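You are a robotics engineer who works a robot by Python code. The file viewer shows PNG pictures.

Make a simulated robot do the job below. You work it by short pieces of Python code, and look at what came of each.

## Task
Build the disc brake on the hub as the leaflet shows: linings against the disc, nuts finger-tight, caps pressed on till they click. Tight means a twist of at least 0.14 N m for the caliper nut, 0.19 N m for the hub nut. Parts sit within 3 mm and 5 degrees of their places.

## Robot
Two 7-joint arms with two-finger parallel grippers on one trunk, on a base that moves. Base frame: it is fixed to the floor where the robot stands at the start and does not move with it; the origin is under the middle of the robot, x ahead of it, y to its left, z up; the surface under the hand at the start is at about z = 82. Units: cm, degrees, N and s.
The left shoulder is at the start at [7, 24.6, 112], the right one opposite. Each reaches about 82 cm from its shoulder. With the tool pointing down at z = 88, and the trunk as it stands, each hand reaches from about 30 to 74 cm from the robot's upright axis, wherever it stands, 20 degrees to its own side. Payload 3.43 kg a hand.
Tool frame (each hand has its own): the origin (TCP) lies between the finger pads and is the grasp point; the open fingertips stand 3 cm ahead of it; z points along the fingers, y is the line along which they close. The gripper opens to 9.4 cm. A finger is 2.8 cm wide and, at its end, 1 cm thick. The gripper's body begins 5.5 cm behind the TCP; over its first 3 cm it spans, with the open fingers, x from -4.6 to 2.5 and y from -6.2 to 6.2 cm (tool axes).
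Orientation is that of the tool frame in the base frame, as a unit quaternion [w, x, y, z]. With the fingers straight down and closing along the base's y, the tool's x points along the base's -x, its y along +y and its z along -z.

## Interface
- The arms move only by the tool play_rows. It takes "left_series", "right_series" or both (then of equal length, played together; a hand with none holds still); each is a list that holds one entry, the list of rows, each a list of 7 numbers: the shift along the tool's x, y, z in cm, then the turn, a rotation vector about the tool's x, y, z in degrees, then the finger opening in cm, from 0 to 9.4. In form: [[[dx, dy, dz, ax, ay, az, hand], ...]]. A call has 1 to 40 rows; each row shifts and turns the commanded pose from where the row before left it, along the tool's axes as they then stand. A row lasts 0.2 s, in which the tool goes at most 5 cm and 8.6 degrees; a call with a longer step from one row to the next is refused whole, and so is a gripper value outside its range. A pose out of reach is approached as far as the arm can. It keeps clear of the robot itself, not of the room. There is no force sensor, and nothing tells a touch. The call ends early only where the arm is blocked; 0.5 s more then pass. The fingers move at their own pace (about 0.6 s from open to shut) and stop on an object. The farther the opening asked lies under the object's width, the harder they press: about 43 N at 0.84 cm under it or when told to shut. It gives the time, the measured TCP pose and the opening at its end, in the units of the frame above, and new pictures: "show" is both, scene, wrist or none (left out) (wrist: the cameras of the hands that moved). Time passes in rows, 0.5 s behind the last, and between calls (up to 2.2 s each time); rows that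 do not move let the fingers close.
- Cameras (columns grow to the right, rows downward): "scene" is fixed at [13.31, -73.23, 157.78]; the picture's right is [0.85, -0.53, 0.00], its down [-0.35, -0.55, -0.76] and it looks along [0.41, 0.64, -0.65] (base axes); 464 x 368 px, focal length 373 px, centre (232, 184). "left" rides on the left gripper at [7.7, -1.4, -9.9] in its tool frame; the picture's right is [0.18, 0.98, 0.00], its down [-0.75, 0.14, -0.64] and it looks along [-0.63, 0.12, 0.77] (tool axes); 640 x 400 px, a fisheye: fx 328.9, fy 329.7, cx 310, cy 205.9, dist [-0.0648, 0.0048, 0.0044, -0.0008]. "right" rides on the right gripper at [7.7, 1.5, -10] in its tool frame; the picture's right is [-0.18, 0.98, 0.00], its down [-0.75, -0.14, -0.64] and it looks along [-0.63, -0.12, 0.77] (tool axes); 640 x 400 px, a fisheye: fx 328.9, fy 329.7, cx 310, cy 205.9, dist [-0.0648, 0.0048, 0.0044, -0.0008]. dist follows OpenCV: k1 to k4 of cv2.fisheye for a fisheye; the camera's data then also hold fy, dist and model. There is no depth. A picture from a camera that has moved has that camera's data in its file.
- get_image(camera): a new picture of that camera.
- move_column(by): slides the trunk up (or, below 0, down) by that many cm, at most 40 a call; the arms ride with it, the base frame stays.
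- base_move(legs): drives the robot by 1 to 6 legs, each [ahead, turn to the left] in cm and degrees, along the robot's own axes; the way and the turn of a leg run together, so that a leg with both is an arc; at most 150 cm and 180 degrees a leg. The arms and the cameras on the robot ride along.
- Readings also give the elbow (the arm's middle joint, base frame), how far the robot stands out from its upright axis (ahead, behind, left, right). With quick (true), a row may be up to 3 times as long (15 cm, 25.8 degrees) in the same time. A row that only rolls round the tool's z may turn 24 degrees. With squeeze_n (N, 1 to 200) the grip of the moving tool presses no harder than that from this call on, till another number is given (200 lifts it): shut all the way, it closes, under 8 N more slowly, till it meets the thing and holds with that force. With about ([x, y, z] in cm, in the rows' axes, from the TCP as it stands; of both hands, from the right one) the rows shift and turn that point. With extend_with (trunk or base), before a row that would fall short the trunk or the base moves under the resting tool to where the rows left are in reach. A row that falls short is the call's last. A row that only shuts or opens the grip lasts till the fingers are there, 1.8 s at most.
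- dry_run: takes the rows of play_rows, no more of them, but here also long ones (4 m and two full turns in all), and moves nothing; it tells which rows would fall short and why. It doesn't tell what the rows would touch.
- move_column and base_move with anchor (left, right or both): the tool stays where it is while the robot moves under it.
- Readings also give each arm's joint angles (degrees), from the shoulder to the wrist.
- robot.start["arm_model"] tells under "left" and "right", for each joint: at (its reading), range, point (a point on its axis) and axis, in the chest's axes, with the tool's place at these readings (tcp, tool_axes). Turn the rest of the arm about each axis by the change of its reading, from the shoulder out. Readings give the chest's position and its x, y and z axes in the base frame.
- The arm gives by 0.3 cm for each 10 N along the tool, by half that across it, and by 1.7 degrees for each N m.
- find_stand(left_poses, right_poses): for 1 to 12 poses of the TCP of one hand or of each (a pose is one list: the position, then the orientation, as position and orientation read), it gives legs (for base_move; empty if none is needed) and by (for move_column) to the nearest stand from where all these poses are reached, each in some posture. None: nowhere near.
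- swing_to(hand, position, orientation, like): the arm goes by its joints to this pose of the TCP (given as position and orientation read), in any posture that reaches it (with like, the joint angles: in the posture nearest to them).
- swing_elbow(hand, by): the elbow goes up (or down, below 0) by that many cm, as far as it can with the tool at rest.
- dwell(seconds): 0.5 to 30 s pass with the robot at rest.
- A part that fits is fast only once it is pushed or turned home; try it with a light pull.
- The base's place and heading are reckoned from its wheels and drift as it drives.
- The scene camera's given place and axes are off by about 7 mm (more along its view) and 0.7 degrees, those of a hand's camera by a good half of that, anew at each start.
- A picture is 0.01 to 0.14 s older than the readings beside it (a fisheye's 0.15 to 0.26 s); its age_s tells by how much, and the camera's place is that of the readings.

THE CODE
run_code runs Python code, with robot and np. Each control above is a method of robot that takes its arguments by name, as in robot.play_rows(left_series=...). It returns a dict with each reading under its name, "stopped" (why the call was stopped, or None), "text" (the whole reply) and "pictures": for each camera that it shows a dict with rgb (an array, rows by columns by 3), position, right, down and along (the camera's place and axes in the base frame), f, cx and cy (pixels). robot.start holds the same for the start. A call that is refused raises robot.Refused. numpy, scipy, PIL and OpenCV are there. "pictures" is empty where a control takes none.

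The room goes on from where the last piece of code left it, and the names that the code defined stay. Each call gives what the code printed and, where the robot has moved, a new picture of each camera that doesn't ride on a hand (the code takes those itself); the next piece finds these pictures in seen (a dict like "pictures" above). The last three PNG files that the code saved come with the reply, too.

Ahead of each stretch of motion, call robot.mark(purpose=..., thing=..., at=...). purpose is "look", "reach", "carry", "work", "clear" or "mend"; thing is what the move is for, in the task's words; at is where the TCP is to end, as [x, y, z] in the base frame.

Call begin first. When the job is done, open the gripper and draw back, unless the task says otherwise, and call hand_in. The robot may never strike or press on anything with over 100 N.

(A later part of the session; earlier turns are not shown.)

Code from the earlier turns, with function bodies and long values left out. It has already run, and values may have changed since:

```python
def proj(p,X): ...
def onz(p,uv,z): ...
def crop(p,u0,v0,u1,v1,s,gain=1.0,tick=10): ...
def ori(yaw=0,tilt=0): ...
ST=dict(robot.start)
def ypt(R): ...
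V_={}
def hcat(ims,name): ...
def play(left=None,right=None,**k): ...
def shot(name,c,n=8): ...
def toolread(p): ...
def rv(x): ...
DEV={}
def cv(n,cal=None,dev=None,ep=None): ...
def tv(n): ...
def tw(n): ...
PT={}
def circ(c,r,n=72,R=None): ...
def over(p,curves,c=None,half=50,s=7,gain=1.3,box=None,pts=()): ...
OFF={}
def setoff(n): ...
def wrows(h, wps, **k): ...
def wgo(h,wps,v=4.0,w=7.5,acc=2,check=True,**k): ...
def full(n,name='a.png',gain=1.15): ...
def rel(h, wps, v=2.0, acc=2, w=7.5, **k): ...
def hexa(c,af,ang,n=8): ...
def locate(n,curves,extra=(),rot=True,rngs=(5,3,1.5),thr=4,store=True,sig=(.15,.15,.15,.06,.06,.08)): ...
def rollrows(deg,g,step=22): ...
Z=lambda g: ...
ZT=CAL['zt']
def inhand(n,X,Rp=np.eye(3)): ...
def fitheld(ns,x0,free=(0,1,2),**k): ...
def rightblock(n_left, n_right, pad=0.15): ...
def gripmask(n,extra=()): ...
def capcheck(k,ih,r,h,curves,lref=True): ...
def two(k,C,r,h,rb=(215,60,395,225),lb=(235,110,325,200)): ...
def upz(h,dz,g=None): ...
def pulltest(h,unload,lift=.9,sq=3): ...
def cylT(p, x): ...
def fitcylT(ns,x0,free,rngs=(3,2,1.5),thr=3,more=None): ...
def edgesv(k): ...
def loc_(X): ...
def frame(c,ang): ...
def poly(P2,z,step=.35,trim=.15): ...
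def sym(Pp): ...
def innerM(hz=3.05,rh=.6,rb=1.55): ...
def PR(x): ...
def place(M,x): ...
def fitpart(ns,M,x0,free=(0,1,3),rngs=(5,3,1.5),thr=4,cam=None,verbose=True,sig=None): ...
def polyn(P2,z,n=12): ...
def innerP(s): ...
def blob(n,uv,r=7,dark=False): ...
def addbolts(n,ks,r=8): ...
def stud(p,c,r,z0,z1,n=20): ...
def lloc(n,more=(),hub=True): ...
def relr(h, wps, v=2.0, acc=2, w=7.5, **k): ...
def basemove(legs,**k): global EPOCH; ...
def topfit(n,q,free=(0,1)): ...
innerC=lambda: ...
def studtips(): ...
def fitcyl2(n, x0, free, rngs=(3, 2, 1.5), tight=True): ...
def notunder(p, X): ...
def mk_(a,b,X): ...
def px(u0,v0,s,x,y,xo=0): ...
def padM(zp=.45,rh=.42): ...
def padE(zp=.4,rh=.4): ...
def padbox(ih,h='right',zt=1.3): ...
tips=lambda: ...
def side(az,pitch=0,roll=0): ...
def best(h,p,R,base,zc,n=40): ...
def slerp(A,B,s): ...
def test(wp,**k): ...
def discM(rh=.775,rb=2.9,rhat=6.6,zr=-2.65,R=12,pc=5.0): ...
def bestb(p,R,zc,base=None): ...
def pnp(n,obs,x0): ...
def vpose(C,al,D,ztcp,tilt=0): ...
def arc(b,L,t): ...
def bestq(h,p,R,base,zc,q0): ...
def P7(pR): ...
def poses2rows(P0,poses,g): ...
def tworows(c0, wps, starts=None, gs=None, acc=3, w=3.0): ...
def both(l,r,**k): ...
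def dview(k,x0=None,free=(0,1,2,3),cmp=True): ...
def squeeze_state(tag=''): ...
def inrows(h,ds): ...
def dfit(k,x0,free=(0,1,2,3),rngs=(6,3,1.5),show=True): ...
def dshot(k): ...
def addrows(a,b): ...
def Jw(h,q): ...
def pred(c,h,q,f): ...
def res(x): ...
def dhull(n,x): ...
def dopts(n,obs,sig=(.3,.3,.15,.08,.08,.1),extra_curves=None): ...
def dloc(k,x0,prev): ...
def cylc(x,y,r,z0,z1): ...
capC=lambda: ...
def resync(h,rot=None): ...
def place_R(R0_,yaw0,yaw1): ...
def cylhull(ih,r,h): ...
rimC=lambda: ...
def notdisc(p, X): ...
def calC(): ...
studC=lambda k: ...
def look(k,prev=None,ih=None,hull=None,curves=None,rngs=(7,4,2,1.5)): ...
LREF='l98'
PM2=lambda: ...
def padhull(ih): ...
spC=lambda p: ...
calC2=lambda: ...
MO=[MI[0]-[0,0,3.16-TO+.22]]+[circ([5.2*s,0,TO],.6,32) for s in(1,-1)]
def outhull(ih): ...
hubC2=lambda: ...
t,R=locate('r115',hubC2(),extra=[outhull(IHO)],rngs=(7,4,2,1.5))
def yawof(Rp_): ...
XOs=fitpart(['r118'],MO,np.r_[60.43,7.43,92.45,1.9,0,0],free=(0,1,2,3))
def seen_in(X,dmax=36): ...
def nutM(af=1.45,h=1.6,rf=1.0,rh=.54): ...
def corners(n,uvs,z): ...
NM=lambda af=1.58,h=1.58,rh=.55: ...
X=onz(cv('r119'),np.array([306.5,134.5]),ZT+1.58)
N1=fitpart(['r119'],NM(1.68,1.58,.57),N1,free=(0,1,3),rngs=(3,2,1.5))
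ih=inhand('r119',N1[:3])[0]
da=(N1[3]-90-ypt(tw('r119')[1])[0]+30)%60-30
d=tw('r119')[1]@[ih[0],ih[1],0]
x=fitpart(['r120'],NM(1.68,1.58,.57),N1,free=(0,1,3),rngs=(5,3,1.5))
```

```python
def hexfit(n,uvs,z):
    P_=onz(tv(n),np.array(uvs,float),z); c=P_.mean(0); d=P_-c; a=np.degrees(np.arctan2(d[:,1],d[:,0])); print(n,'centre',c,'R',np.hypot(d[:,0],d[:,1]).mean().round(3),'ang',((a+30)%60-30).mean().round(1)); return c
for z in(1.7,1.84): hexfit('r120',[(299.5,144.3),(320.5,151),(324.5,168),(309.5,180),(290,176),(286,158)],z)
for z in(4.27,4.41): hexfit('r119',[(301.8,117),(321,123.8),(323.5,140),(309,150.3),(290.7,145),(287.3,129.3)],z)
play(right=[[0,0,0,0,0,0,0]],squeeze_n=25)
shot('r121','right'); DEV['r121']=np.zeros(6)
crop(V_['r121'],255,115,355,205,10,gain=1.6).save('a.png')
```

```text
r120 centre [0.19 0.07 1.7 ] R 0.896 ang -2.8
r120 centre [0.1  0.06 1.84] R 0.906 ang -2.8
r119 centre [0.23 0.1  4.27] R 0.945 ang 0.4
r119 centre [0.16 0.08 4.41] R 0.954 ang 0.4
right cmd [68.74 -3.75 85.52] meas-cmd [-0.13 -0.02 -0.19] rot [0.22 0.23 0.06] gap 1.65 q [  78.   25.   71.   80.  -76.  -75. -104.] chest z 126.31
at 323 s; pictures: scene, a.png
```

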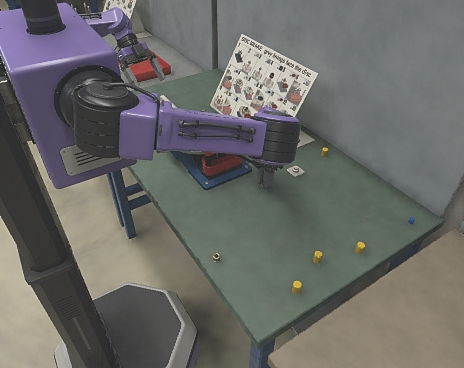

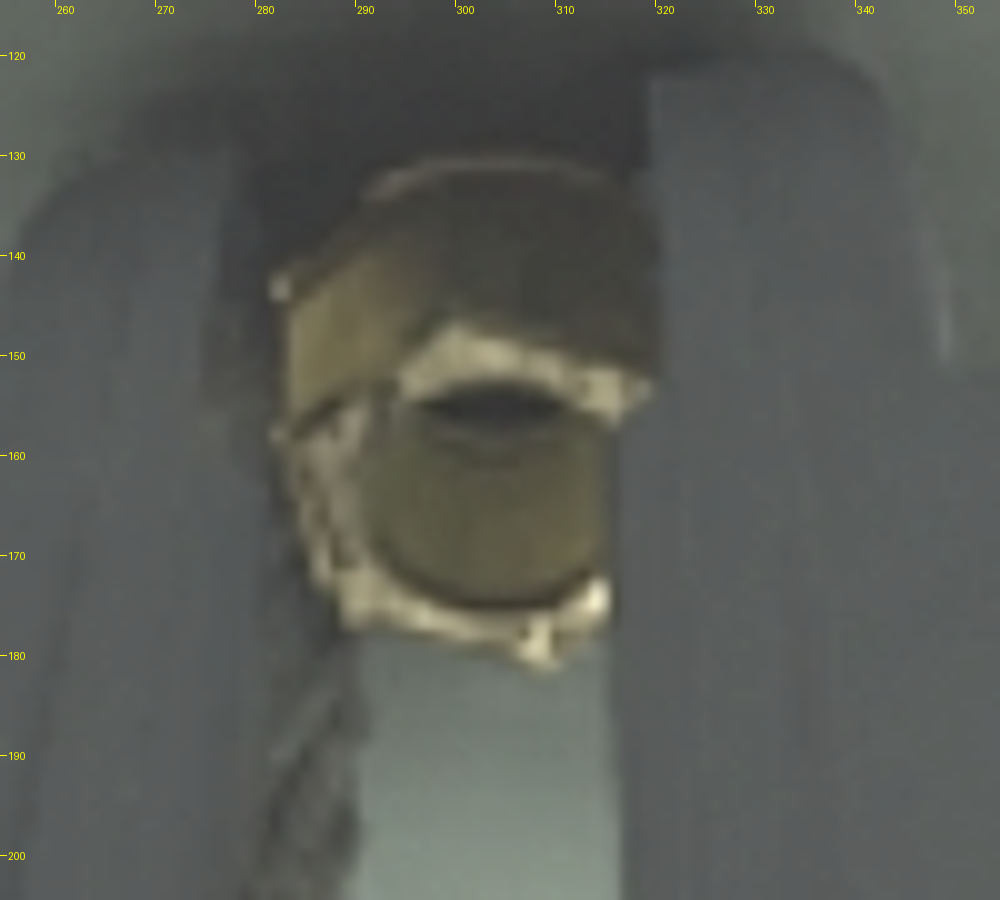

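```python
print(onz(tv('r121'),np.array([303.8,164.]),1.85))
setoff('r121'); t0,R0_=tw('r121'); y0=ypt(R0_)[0]%360
IHN=(np.array([.06,0,3.3]),R0_.T@np.eye(3))
OFF['right']=(np.array([-.1,-.15,-.12]),rv([0,0,0]))
CF=np.array([65.63,7.62,96.07]); CN=np.array([55.25,7.29,96.05])
for yw in(270,262,255):
    Rt=ori(yw); tp=CF+[0,0,.6]-Rt@IHN[0]
    wp=[(t0+[0,0,4],ori(y0),0,2),([68,-1,100],ori((y0+yw)/2+10),0,3),(tp+[0,-.5,1.2],Rt,0,3),(tp,Rt,0,1)]
    rows=wrows('right',wp,w=8.4,acc=2); t=robot.dry_run(right_series=[rows])['text']; print(yw,t[:150])
    if 'every row' in t: break
robot.mark(purpose='carry',thing='far caliper nut',at=[CF[0],CF[1],99.3])
play(right=rows); print(ST["right joints allow a turn about the tool's z of"])
shot('r122','right'); shot('l122','left'); full('r122','a.png'); crop(V_['l122'],270,170,350,240,10,gain=1.4).save('b.png')
```

```text
[ 0.06 -0.    1.85]
r121 tool [68.45 -3.98 85.3 ] [-177.4     0.11   -0.22] off [-0.29 -0.23 -0.22] [0.21 0.12 0.14]
270 every row is in reach
right cmd [ 65.73   7.71 100.09] meas-cmd [0.17 0.07 0.02] rot [ 0.24 -0.4  -0.08] gap 1.62 q [  86.   16.   84.   87.  -64.  -98. -168.] chest z 126.31
[360.0, -10.0]
at 327 s; pictures: scene, a.png, b.png
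```

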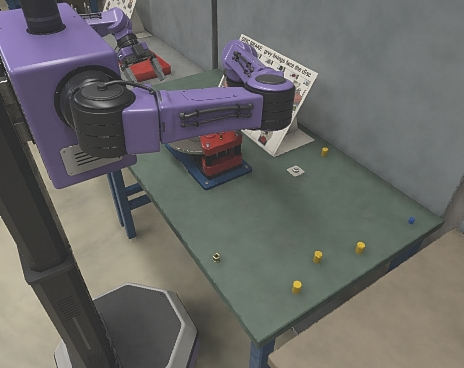

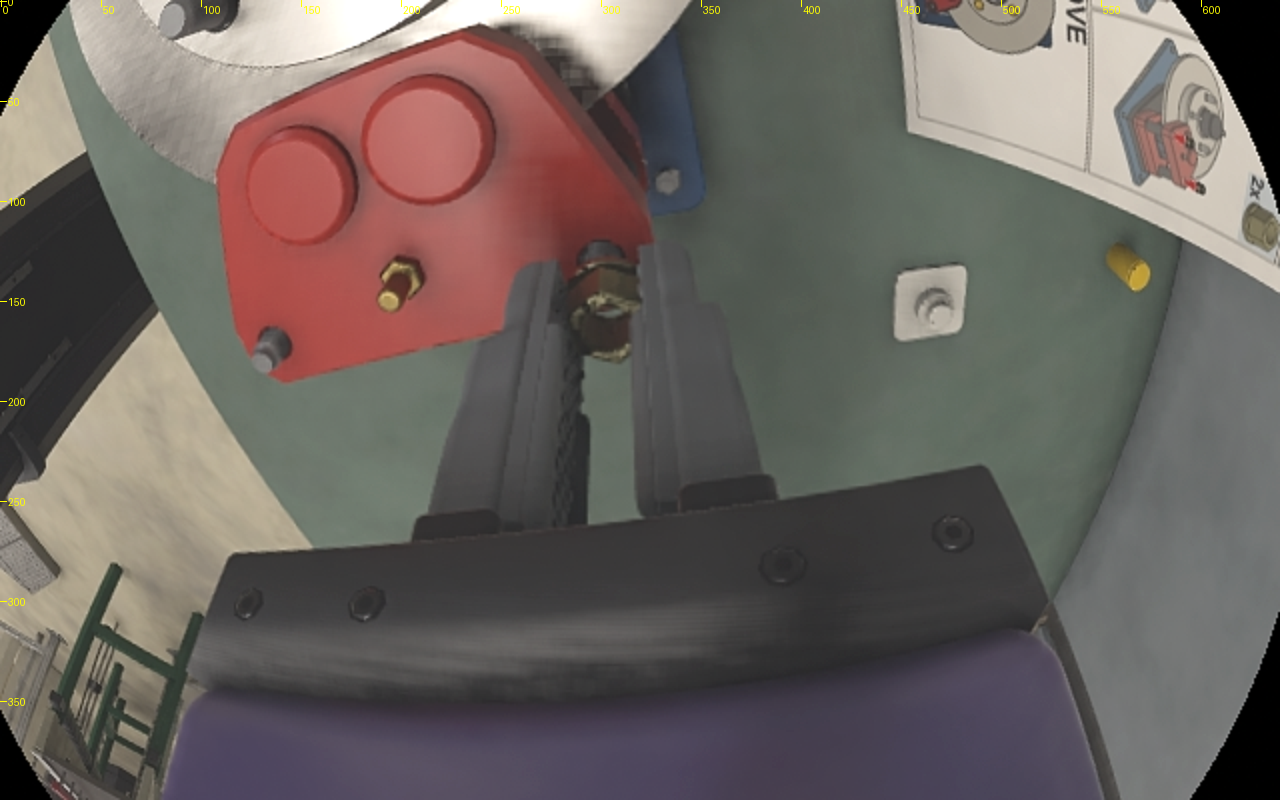

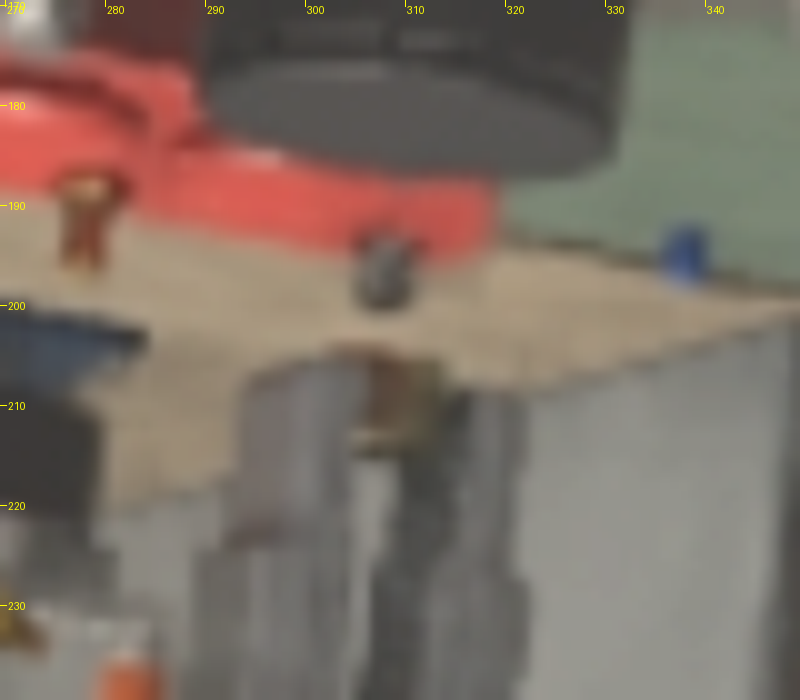

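```python
DEV['r122']=np.zeros(6); DEV['l122']=DEV[LREF].copy(); V_['l122']['_tr']=toolread(V_[LREF])
XOs=np.array([60.43,7.43,92.53,1.9,0,0])
def abovehalf(p,X):
    d=X-p['position']; ok=np.ones(len(X),bool)
    from matplotlib.path import Path
    return ok
outC=lambda:place(MO,XOs)+[circ(PT['c_n']-[0,0,.1],.36,24),circ(PT['c_f'],.36,24)]+[circ(PT[k],.48,20) for k in('w_fr','w_nr')]
nuthull=lambda:np.concatenate([circ([0,0,z],1.15,16) for z in(1.7,3.35)])
t,R=locate('r122',outC()+rimC(),extra=[nuthull()],rngs=(6,3,1.5))
print(t+R@IHN[0],CF)
over(cv('r122'),outC()+[circ([*CF[:2],95.08],.6,24)],box=(100,0,360,200),s=5,gain=1.5).save('a.png')
over(cv('r122'),[circ(CF,.36,24),circ([*CF[:2],95.08],.6,24),circ(t+R@[.06,0,1.85],.57,24),circ(t+R@[.06,0,3.3],.57,24)],box=(270,110,340,190),s=11,gain=1.8).save('b.png')
```

```text
Traceback (most recent call last):
  File "code196", line 2, in <module>
    DEV['r122']=np.zeros(6); DEV['l122']=DEV[LREF].copy(); V_['l122']['_tr']=toolread(V_[LREF])
                                                                             ~~~~~~~~^^^^^^^^^^
  File "code16", line 15, in toolread
    return (p['tp']+p['position']-R@CN[h])/2,R
                                    ~~^^^
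IndexError: only integers, slices (`:`), ellipsis (`...`), numpy.newaxis (`None`) and integer or boolean arrays are valid indices
at 327 s; pictures: none, as the robot has not moved
```

```python
SN=CN.copy()
def _rec(n): p=V_[n]; t,R=p['_tr']; return R.T@(p['tp']+p['position']-2*t)
CN={'left':_rec('l73'),'right':_rec('r73')}; print(CN,_rec('l66'),_rec('r66'))
V_['l122']['_tr']=toolread(V_[LREF])
XOs=np.array([60.43,7.43,92.53,1.9,0,0])
outC=lambda:place(MO,XOs)+[circ(PT['c_n']-[0,0,.1],.36,24),circ(PT['c_f'],.36,24)]+[circ(PT[k],.48,20) for k in('w_fr','w_nr')]
nuthull=lambda:np.concatenate([circ([0,0,z],1.15,16) for z in(1.7,3.35)])
t,R=locate('r122',outC()+rimC(),extra=[nuthull()],rngs=(6,3,1.5))
print(t+R@IHN[0],CF)
over(cv('r122'),outC()+[circ([*CF[:2],95.08],.6,24)],box=(100,0,360,200),s=5,gain=1.5).save('a.png')
over(cv('r122'),[circ(CF,.36,24),circ([*CF[:2],95.08],.6,24),circ(t+R@[.06,0,1.85],.57,24),circ(t+R@[.06,0,3.3],.57,24)],box=(270,110,340,190),s=11,gain=1.8).save('b.png')
```

```text
{'left': array([ 7.73, -1.46, -9.95]), 'right': array([ 7.8 ,  1.46, -9.97])} [ 7.73 -1.46 -9.95] [ 7.8   1.46 -9.97]
r122 tool [ 65.76   7.48 100.12] [-89.97  -0.25   0.39] dev [ 0.   -0.03 -0.01 -0.   -0.02 -0.01] n 146 mad 0.32 | tool-cmd [ 0.03 -0.23  0.03] [ 0.25 -0.39  0.03]
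[65.78  7.56 96.82] [65.63  7.62 96.07]
at 327 s; pictures: a.png, b.png
```

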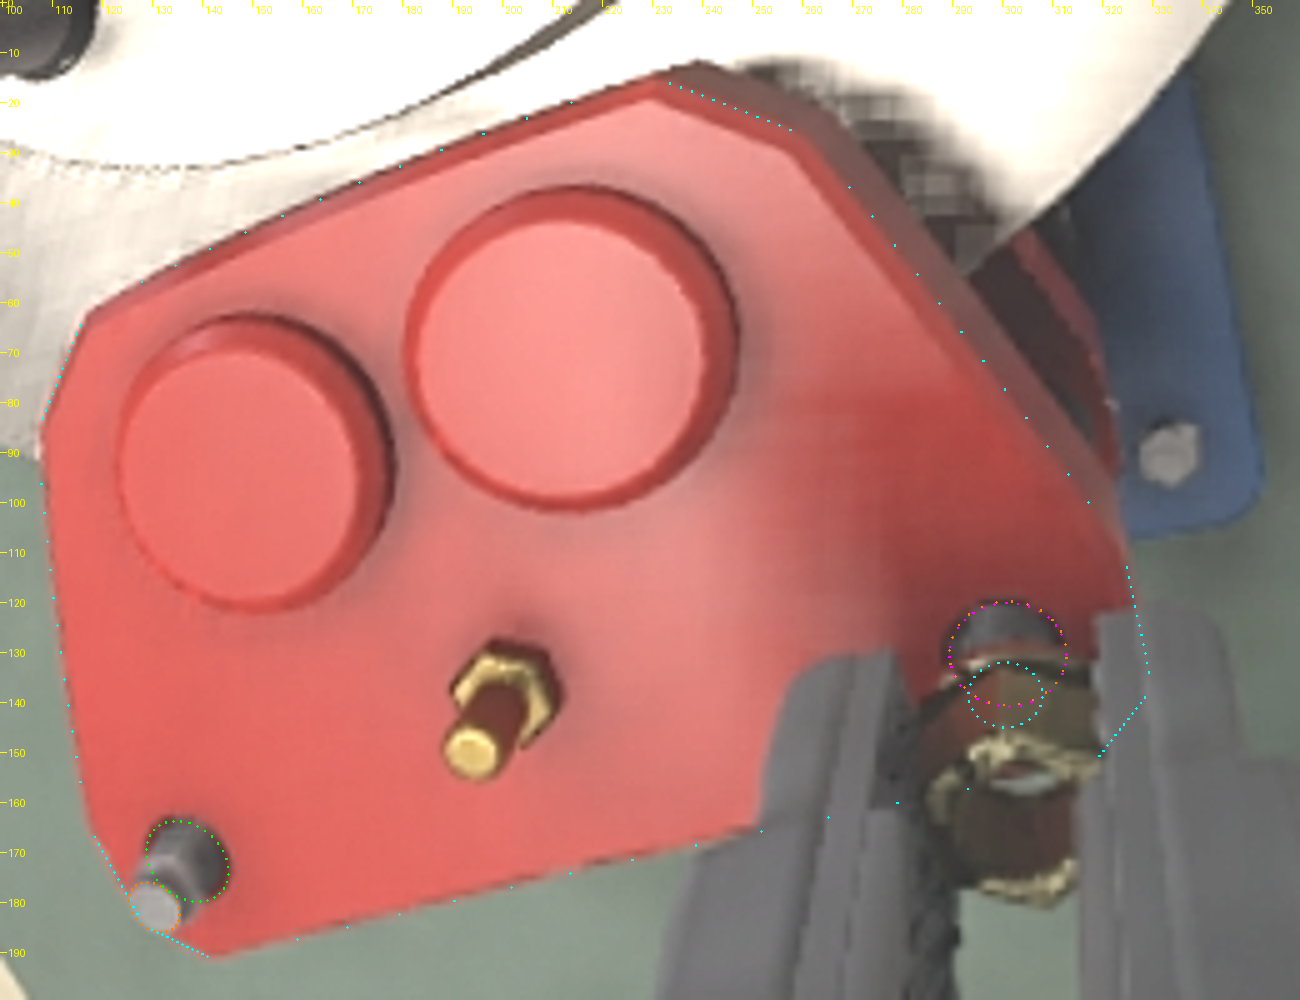

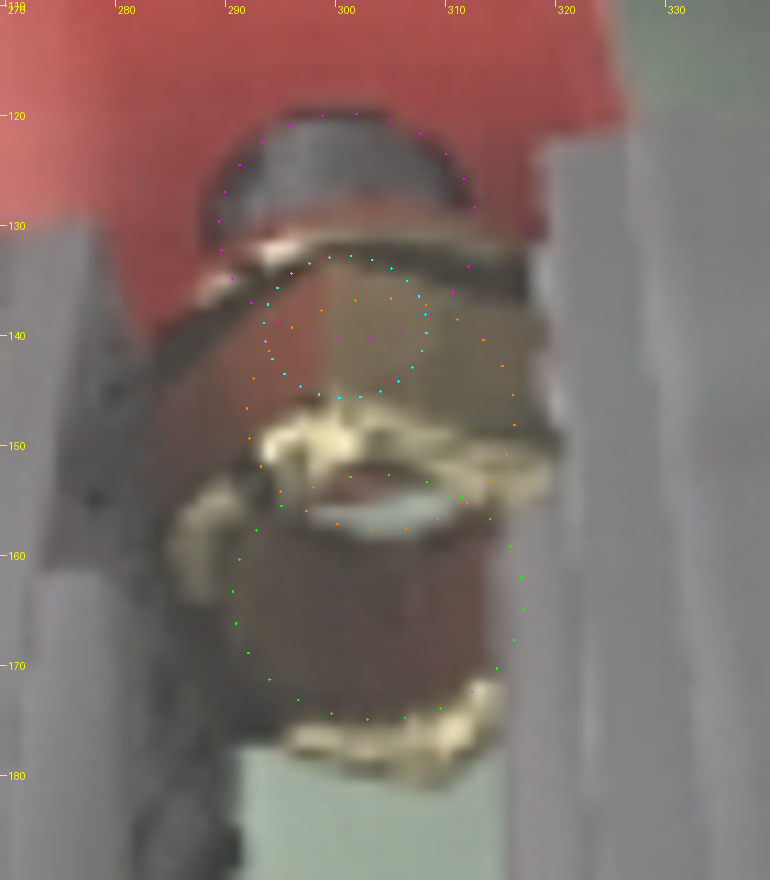

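```python
rel('right',[([-.2,.06,-.3],0,.3),([-.2,.06,-1.15],0,.3)])
def nlook(k,prev,stud=None,show=True):
    n='r%s'%k; shot(n,'right'); DEV[n]=DEV['r%s'%prev].copy()
    m='l%s'%k; shot(m,'left'); DEV[m]=DEV[LREF].copy(); V_[m]['_tr']=toolread(V_[LREF])
    t,R=locate(n,outC()+rimC(),extra=[nuthull()],rngs=(6,3,1.5)); stud=CF if stud is None else stud
    print('nut bottom if unshifted',t+R@IHN[0],'stud in hand',R.T@(stud-t))
    if show:
        u,v=proj(cv(m),stud).round().astype(int)
        hcat([over(cv(n),[circ(stud,.36,24),circ(t+R@[.06,0,1.85],.57,24)],box=(265,105,345,195),s=8,gain=1.8),crop(V_[m],u-22,v-18,u+22,v+27,16,gain=1.6)],'a.png')
    return t,R
t,R=nlook(123,122)
```

```text
right cmd [65.53  7.77 98.94] meas-cmd [ 0.21 -0.14  0.06] rot [-0.08 -0.24 -0.16] gap 1.62 q [  84.   16.   84.   87.  -65.  -98. -168.] chest z 126.22
r123 tool [65.56  7.51 99.11] [-90.15   0.04   0.28] dev [ 0.02  0.1   0.13  0.   -0.01  0.  ] n 126 mad 0.37 | tool-cmd [ 0.03 -0.26  0.17] [-0.05 -0.28 -0.15]
nut bottom if unshifted [65.58  7.57 95.81] stud in hand [0.11 0.05 3.04]
at 329 s; pictures: scene, a.png
```

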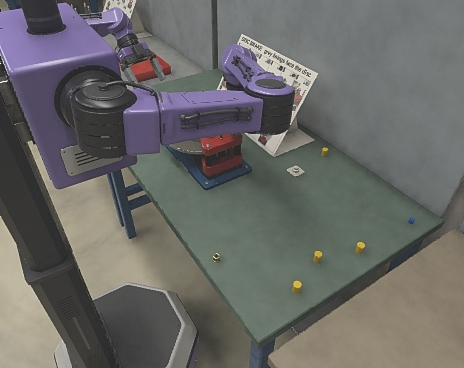

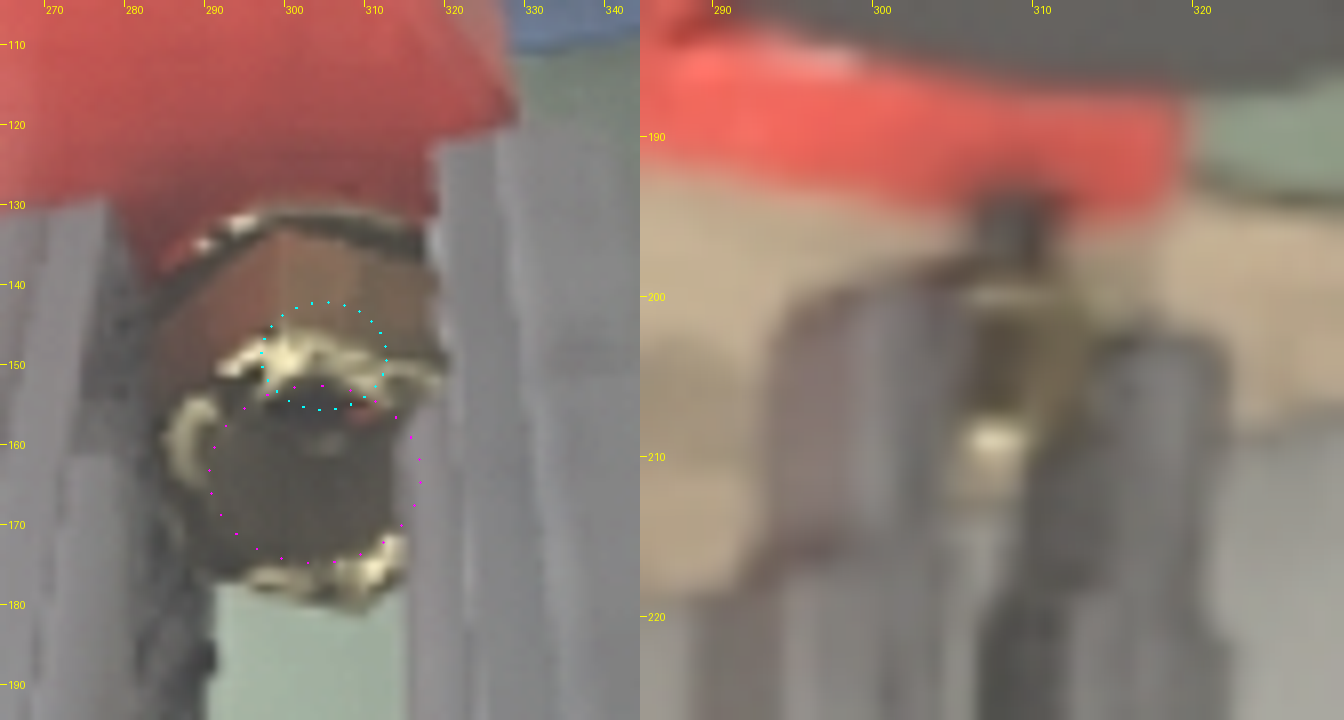

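```python
robot.mark(purpose='work',thing='far caliper nut',at=[CF[0],CF[1],98.4])
def screw(deg,dz,g=0,step=21):
    rows=rollrows(deg,g,step); tot=sum(r_[5] for r_ in rows)
    for r_ in rows: r_[2]=float(dz*r_[5]/tot)
    return rows
r=play(right=[[0,0,.15,0,0,0,0]]+screw(356,.15))
t,R=nlook(124,123); print(ST["right joints allow a turn about the tool's z of"])
```

```text
right cmd [65.53  7.77 98.64] meas-cmd [ 0.22 -0.07  0.27] rot [ 0.01 -0.16 -0.03] gap 1.61 q [126. -14.  30.  86. -11. -50. 146.] chest z 126.24
r124 tool [65.63  7.3  98.78] [-85.85  -0.05   0.09] dev [ 0.09 -0.12 -0.07  0.02  0.02  0.08] n 109 mad 0.56 | tool-cmd [ 0.1  -0.47  0.14] [ 0.05 -0.09  0.15]
nut bottom if unshifted [65.63  7.36 95.48] stud in hand [0.32 0.02 2.71]
[30.0, -360.0]
at 333 s; pictures: scene, a.png
```

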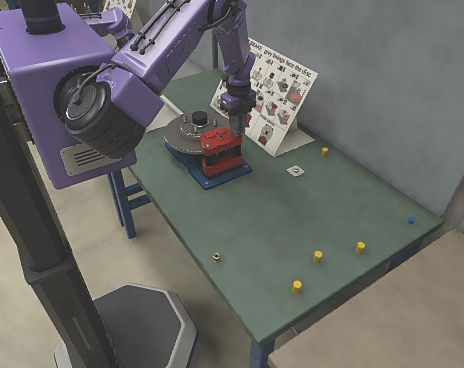

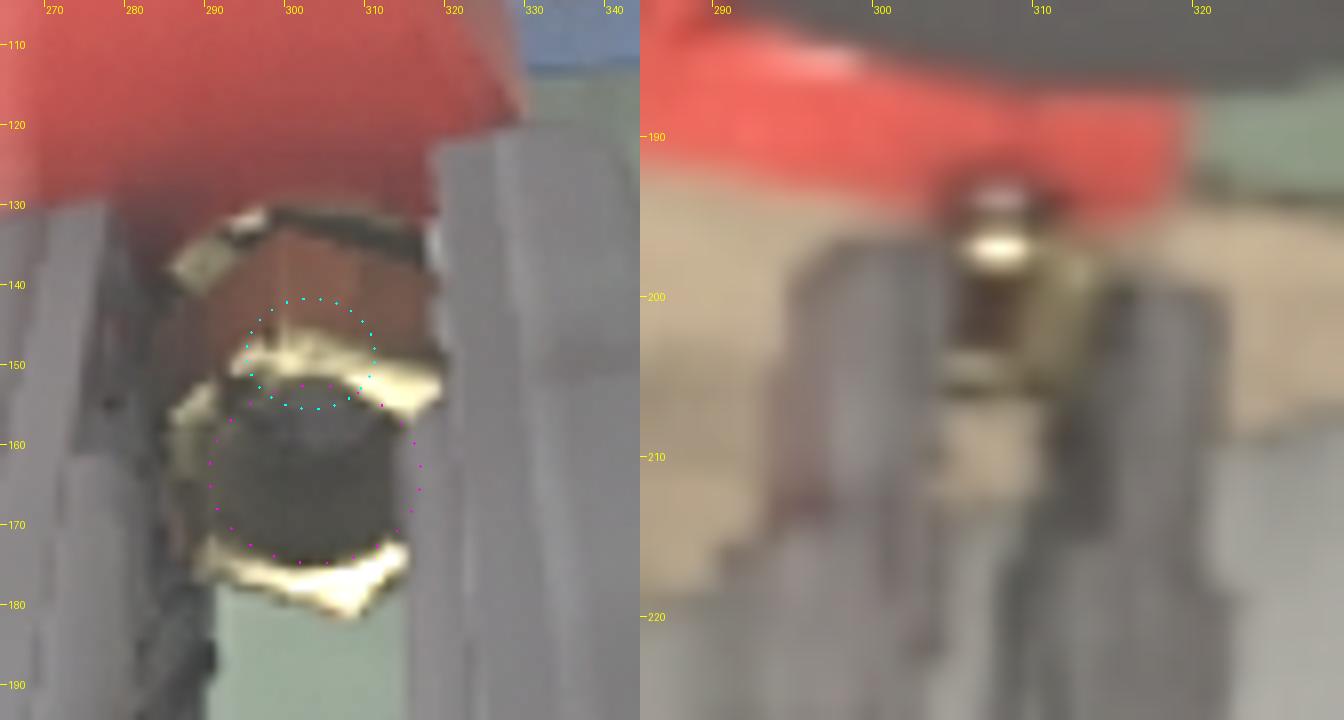

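```python
def nstroke(back,fwd,up=0.0,dz=.125,og=2.9):
    rows=[[0,0,-up,0,0,0,og]]+rollrows(-back,og,23)+Z(0)+screw(fwd,dz)
    return play(right=rows)
r=nstroke(300,300,up=.3)
t,R=nlook(125,123); print(ST["right joints allow a turn about the tool's z of"])
```

```text
right cmd [65.53  7.77 98.81] meas-cmd [ 0.17 -0.12 -0.13] rot [ 0.08 -0.08 -0.44] gap 1.61 q [126. -13.  30.  86. -12. -50. 147.] chest z 126.23
r125 tool [65.64  7.27 98.67] [-86.19  -0.13   0.05] dev [ 0.06 -0.14 -0.02  0.02  0.01  0.08] n 104 mad 0.5 | tool-cmd [ 0.11 -0.5  -0.15] [ 0.13 -0.04 -0.19]
nut bottom if unshifted [65.64  7.33 95.37] stud in hand [0.35 0.01 2.6 ]
[30.0, -360.0]
at 341 s; pictures: scene, a.png
```

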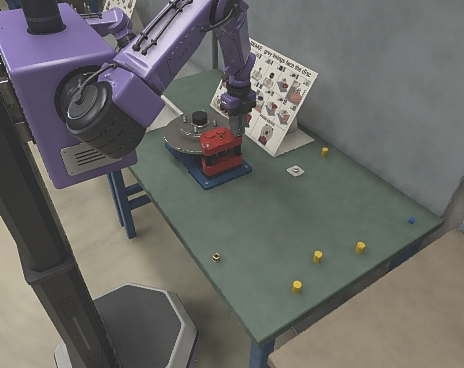

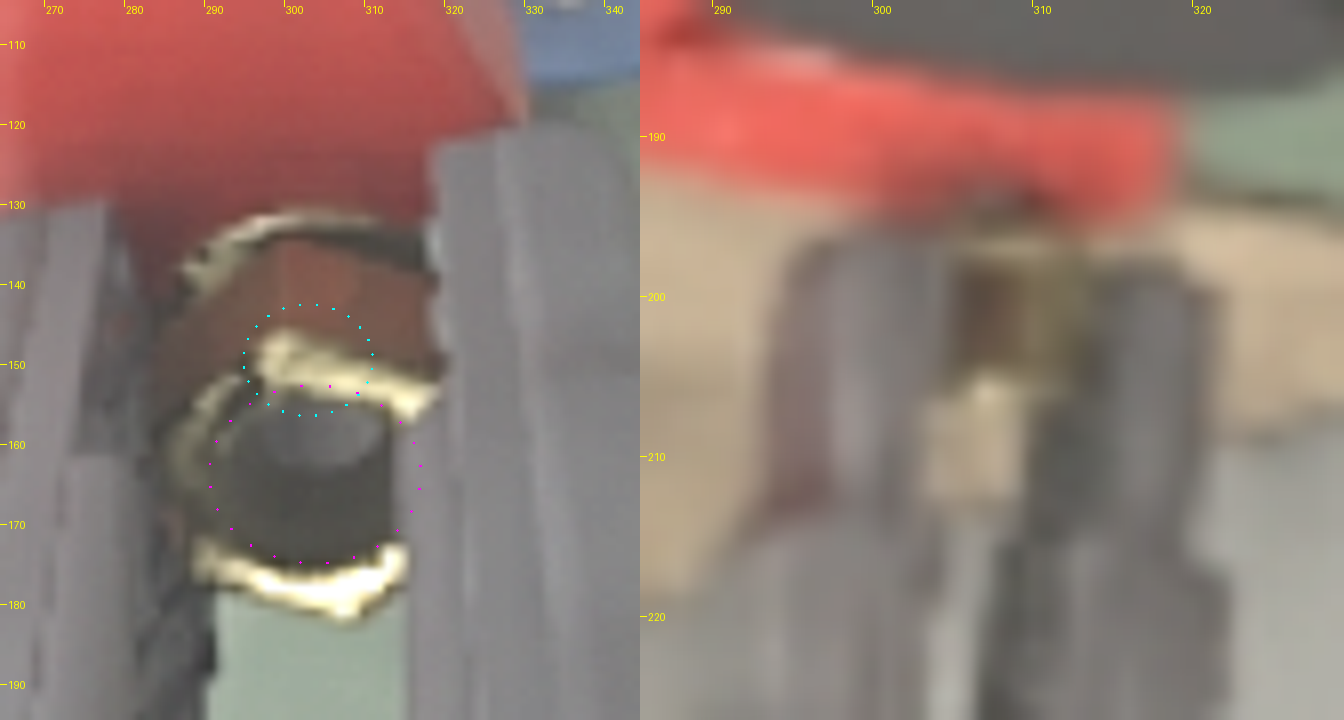

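```python
r=nstroke(300,300,up=0.0)
t,R=nlook(126,125)
```

```text
right cmd [65.53  7.77 98.69] meas-cmd [ 0.16 -0.09 -0.1 ] rot [ 0.   -0.   -0.03] gap 1.62 q [125. -12.  31.  86. -14. -50. 148.] chest z 126.23
r126 tool [65.63  7.25 98.52] [-85.89  -0.17  -0.02] dev [ 0.07 -0.18  0.01  0.02  0.01  0.08] n 100 mad 0.38 | tool-cmd [ 0.1  -0.52 -0.17] [0.17 0.03 0.11]
nut bottom if unshifted [65.62  7.32 95.22] stud in hand [0.36 0.03 2.45]
at 349 s; pictures: scene, a.png
```

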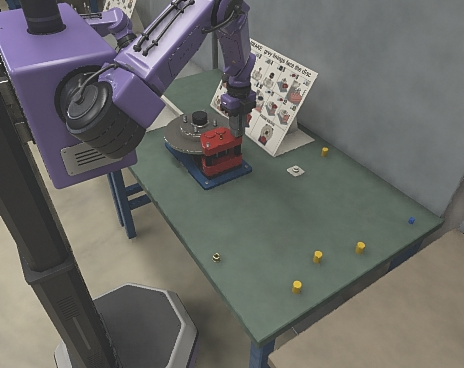

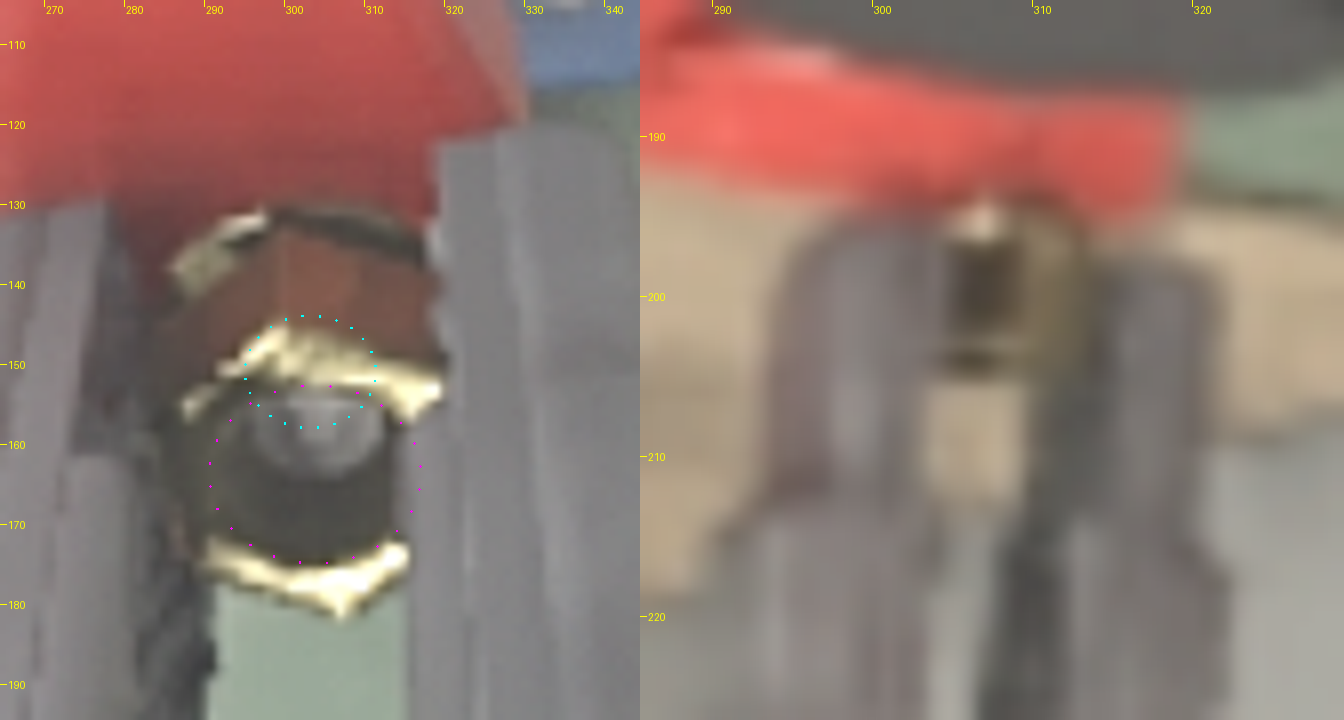

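```python
def piece(deg): return play(right=screw(deg,deg/360*.15))
def snug(first,maxtot=300,step=45,g0=1.62,back=300):
    r=nstroke(back,first,up=0,dz=first/360*.15); tot=first
    while ST['right_finger_gap']<g0+.06 and tot+step<=maxtot and not r['stopped']:
        r=piece(step); tot+=step
    print('turned',tot); return tot
tot=snug(120)
t,R=nlook(127,126)
```

```text
right cmd [65.53  7.77 98.64] meas-cmd [ 0.22 -0.06 -0.28] rot [ 0.17 -0.16 -0.35] gap 2.02 q [102.  10.  61.  86. -54. -76.  -2.] chest z 126.19
turned 120
r127 tool [65.61  7.64 98.37] [93.81  0.07 -0.16] dev [ 0.05  0.05  0.03  0.02 -0.02  0.05] n 97 mad 0.31 | tool-cmd [ 0.08 -0.13 -0.27] [ 0.08 -0.16 -0.19]
nut bottom if unshifted [65.62  7.59 95.07] stud in hand [ 0.03 -0.01  2.3 ]
at 356 s; pictures: scene, a.png
```

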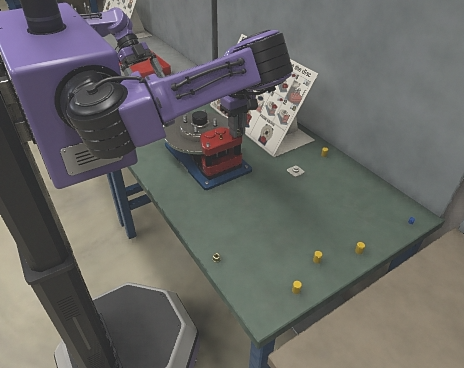

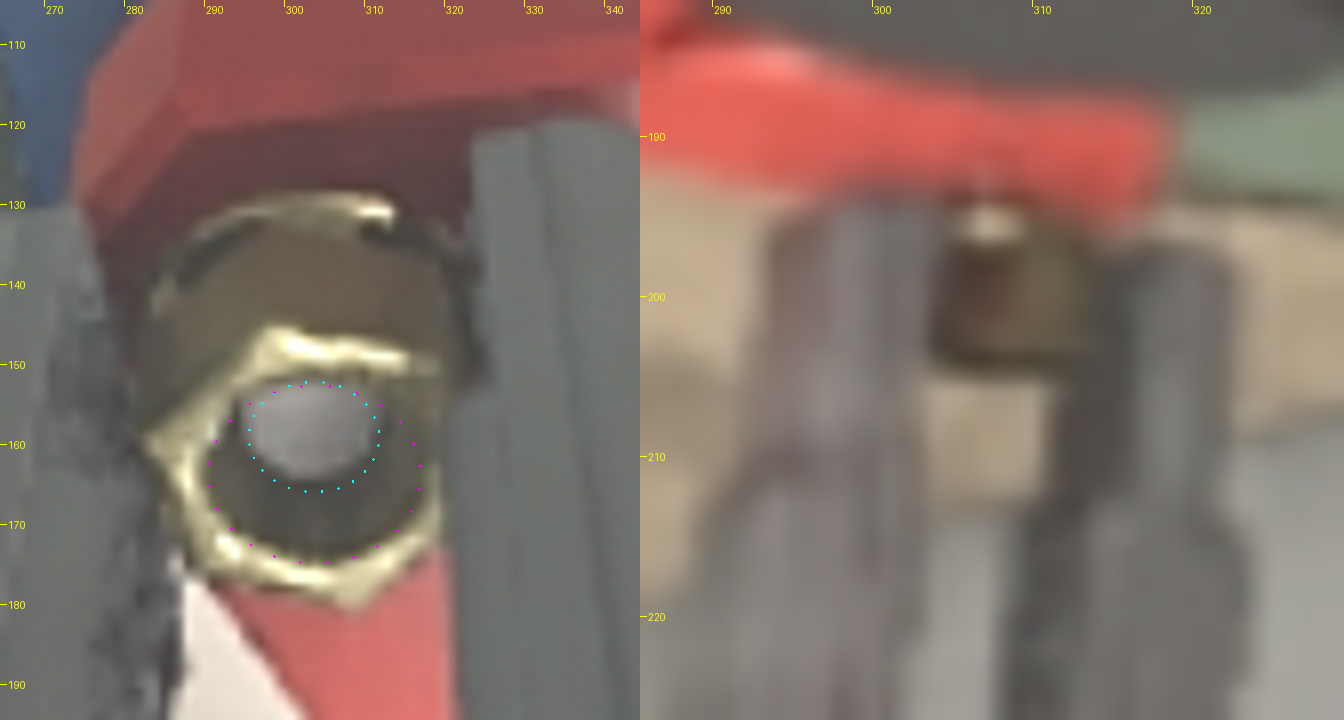

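```python
r=play(right=[[0,0,0,0,0,0,2.9],[0,0,-.35,0,0,0,2.9],[0,0,0,0,0,0,0]])
tot=0
while ST['right_finger_gap']<1.69 and tot<180 and not r['stopped']:
    r=piece(45); tot+=45
print(tot)
t,R=nlook(128,127)
```

```text
right cmd [65.53  7.77 98.99] meas-cmd [ 0.2   0.01 -0.05] rot [ 0.01 -0.32 -0.03] gap 1.62 q [103.  10.  62.  87. -53. -77.  -2.] chest z 126.19
right cmd [65.53  7.77 98.97] meas-cmd [ 0.23 -0.2  -0.09] rot [ 0.04 -0.36 -0.07] gap 1.62 q [109.   6.  54.  87. -47. -70.  38.] chest z 126.16
right cmd [65.53  7.77 98.95] meas-cmd [0.39 0.03 0.02] rot [-0.1  -0.46  0.01] gap 1.62 q [114.   2.  47.  87. -40. -63.  77.] chest z 126.26
right cmd [65.53  7.77 98.93] meas-cmd [ 0.31 -0.19 -0.07] rot [-0.08 -0.21 -0.22] gap 1.61 q [120.  -5.  39.  86. -29. -56. 114.] chest z 126.21
right cmd [65.53  7.77 98.91] meas-cmd [ 0.16 -0.23 -0.06] rot [-0.24 -0.09  0.05] gap 1.61 q [125. -12.  31.  86. -14. -51. 148.] chest z 126.21
180
r128 tool [65.66  7.17 98.75] [-85.87   0.17   0.08] dev [ 0.07 -0.16 -0.04  0.02  0.01  0.06] n 106 mad 0.52 | tool-cmd [ 0.13 -0.6  -0.16] [-0.16 -0.1   0.13]
nut bottom if unshifted [65.66  7.22 95.45] stud in hand [0.46 0.   2.68]
at 363 s; pictures: scene, a.png
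```

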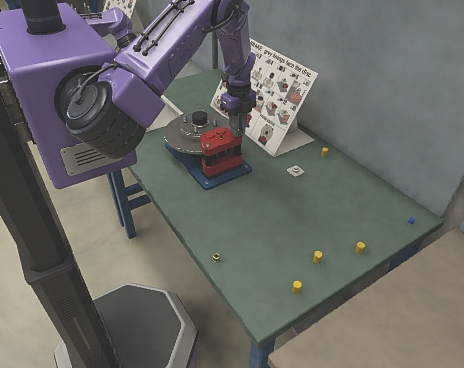

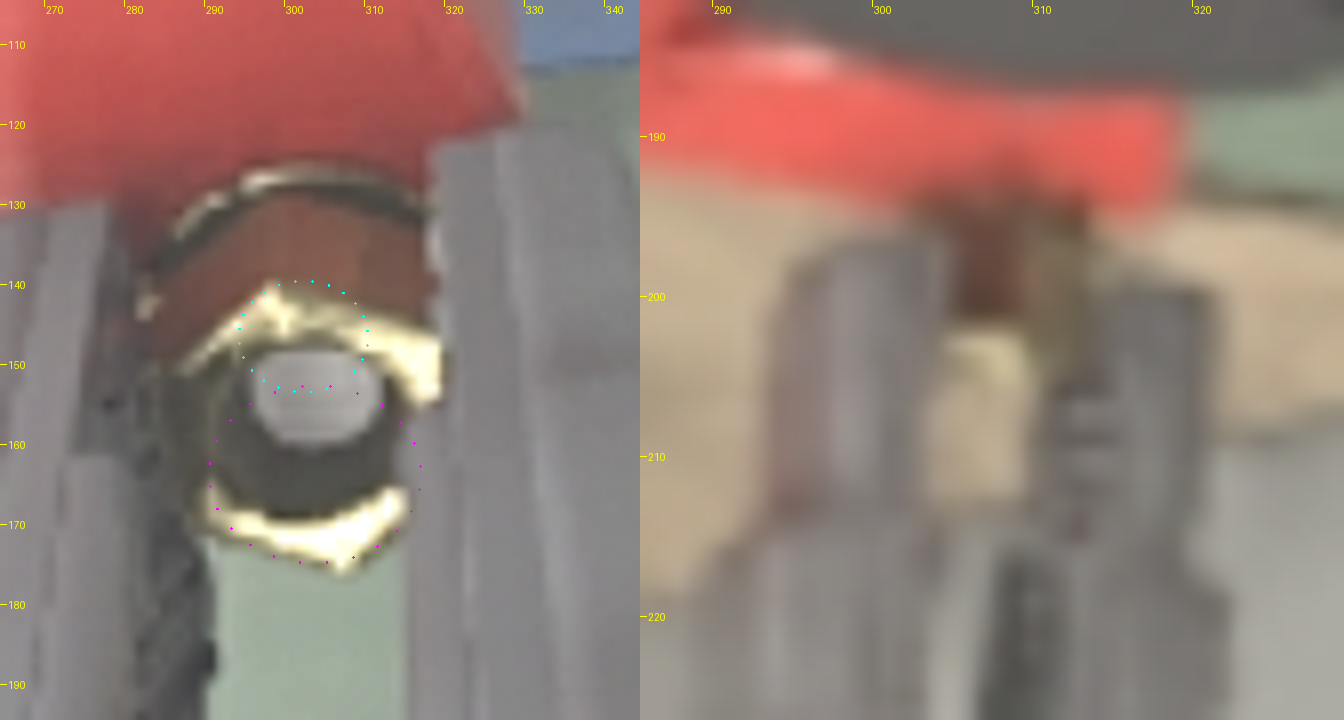

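```python
tot=snug(75,g0=1.63)
t,R=nlook(129,127 if tot<200 else 128)
```

```text
right cmd [65.53  7.77 98.88] meas-cmd [ 0.24 -0.09 -0.05] rot [ 0.11 -0.04 -0.11] gap 1.63 q [ 96.  13.  69.  86. -58. -84. -43.] chest z 126.22
right cmd [65.53  7.77 98.86] meas-cmd [ 0.24 -0.09 -0.05] rot [-0.08 -0.08 -0.11] gap 1.63 q [102.  10.  62.  86. -54. -78.  -2.] chest z 126.21
right cmd [65.53  7.77 98.85] meas-cmd [ 0.23 -0.08 -0.06] rot [-0.1  -0.05 -0.23] gap 1.63 q [108.   6.  55.  86. -48. -71.  39.] chest z 126.21
right cmd [65.53  7.77 98.83] meas-cmd [ 0.03 -0.06 -0.12] rot [-0.12  0.11  0.7 ] gap 1.64 q [114.   2.  47.  86. -40. -64.  77.] chest z 126.18
right cmd [65.53  7.77 98.81] meas-cmd [ 0.04  0.03 -0.14] rot [ 0.04  0.11 -0.33] gap 1.7 q [119.  -4.  39.  86. -29. -56. 115.] chest z 126.15
turned 255
r129 tool [65.48  7.65 98.59] [-41.15  -0.1   -0.01] dev [ 0.07  0.09 -0.05  0.01  0.01  0.08] n 106 mad 0.34 | tool-cmd [-0.05 -0.12 -0.22] [ 0.06  0.08 -0.15]
nut bottom if unshifted [65.43  7.69 95.29] stud in hand [-0.14  0.08  2.52]
at 375 s; pictures: scene, a.png
```

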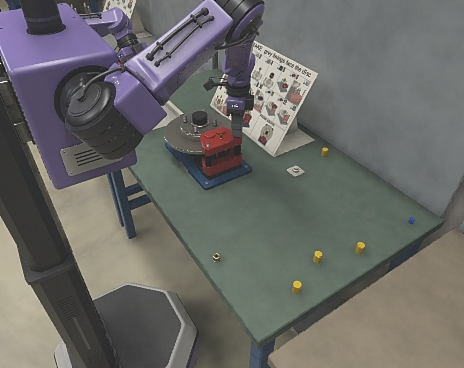

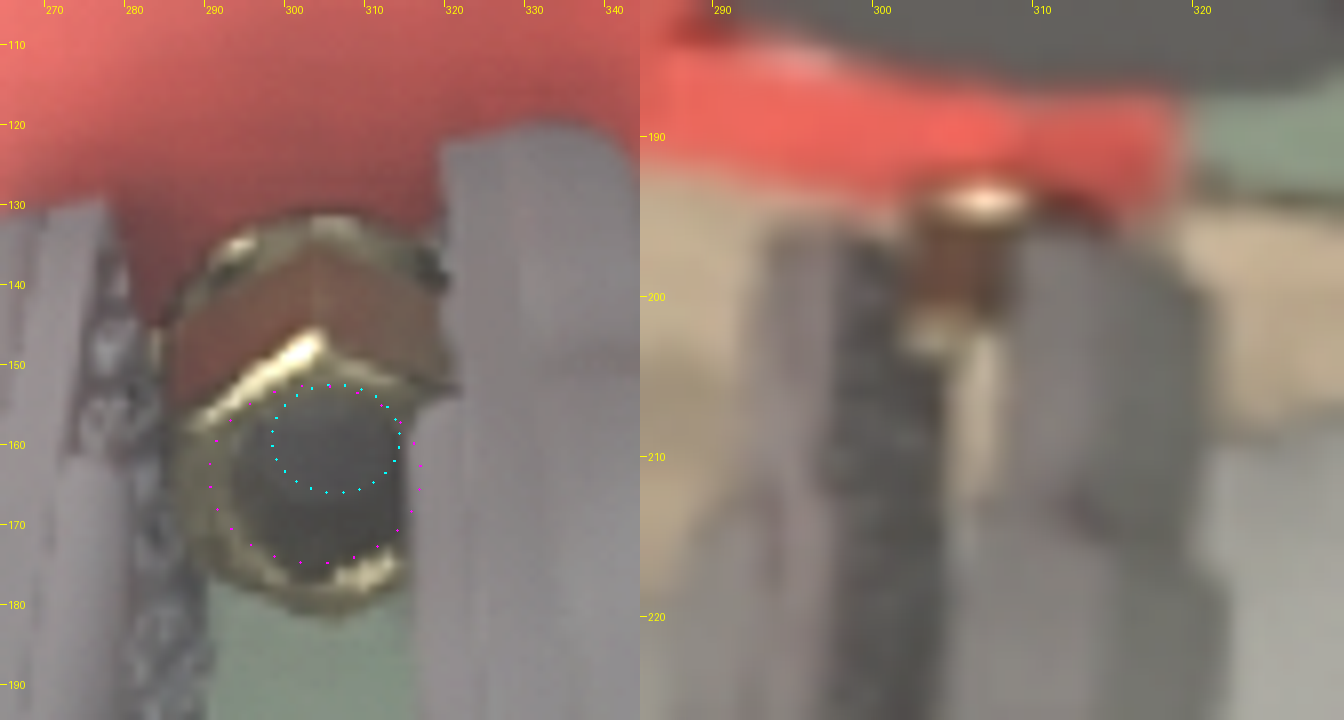

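```python
robot.mark(purpose='clear',thing='far caliper nut',at=[65.5,7.6,103])
play(right=[[0,0,0,0,0,0,3.0],[0,0,-1.2,0,0,0,3.0],[0,0,-2.0,0,0,0,3.0],[0,0,-1.0,0,0,0,3.0]])
shot('r130','right'); shot('l130','left')
crop(V_['l130'],225,160,335,220,11,gain=1.5).save('b.png')
OFF['right']=(np.array([-.1,-.2,-.15]),np.eye(3))
robot.mark(purpose='reach',thing='near caliper nut',at=[41.75,-20.87,85.35])
wgo('right',[([55,-8,101],ori(25),3,3),([44.5,-19.5,92],ori(90),3,3),([41.75,-20.87,88],ori(111),3.0,2)],w=8.4)
shot('r131','right'); DEV['r131']=np.zeros(6); crop(V_['r131'],255,85,355,175,10,gain=1.6).save('a.png')
```

```text
right cmd [ 65.53   7.77 103.01] meas-cmd [ 0.09 -0.01 -0.28] rot [ 0.   -0.    0.04] gap 3.01 q [125.  -3.  41.  88. -25. -61. 114.] chest z 126.15
right cmd [ 41.85 -20.67  88.15] meas-cmd [ 0.17  0.11 -0.12] rot [0.13 0.19 0.03] gap 3.01 q [ 124.   60.    5.  142. -114.  -52.  -12.] chest z 126.17
at 381 s; pictures: scene, b.png, a.png
```

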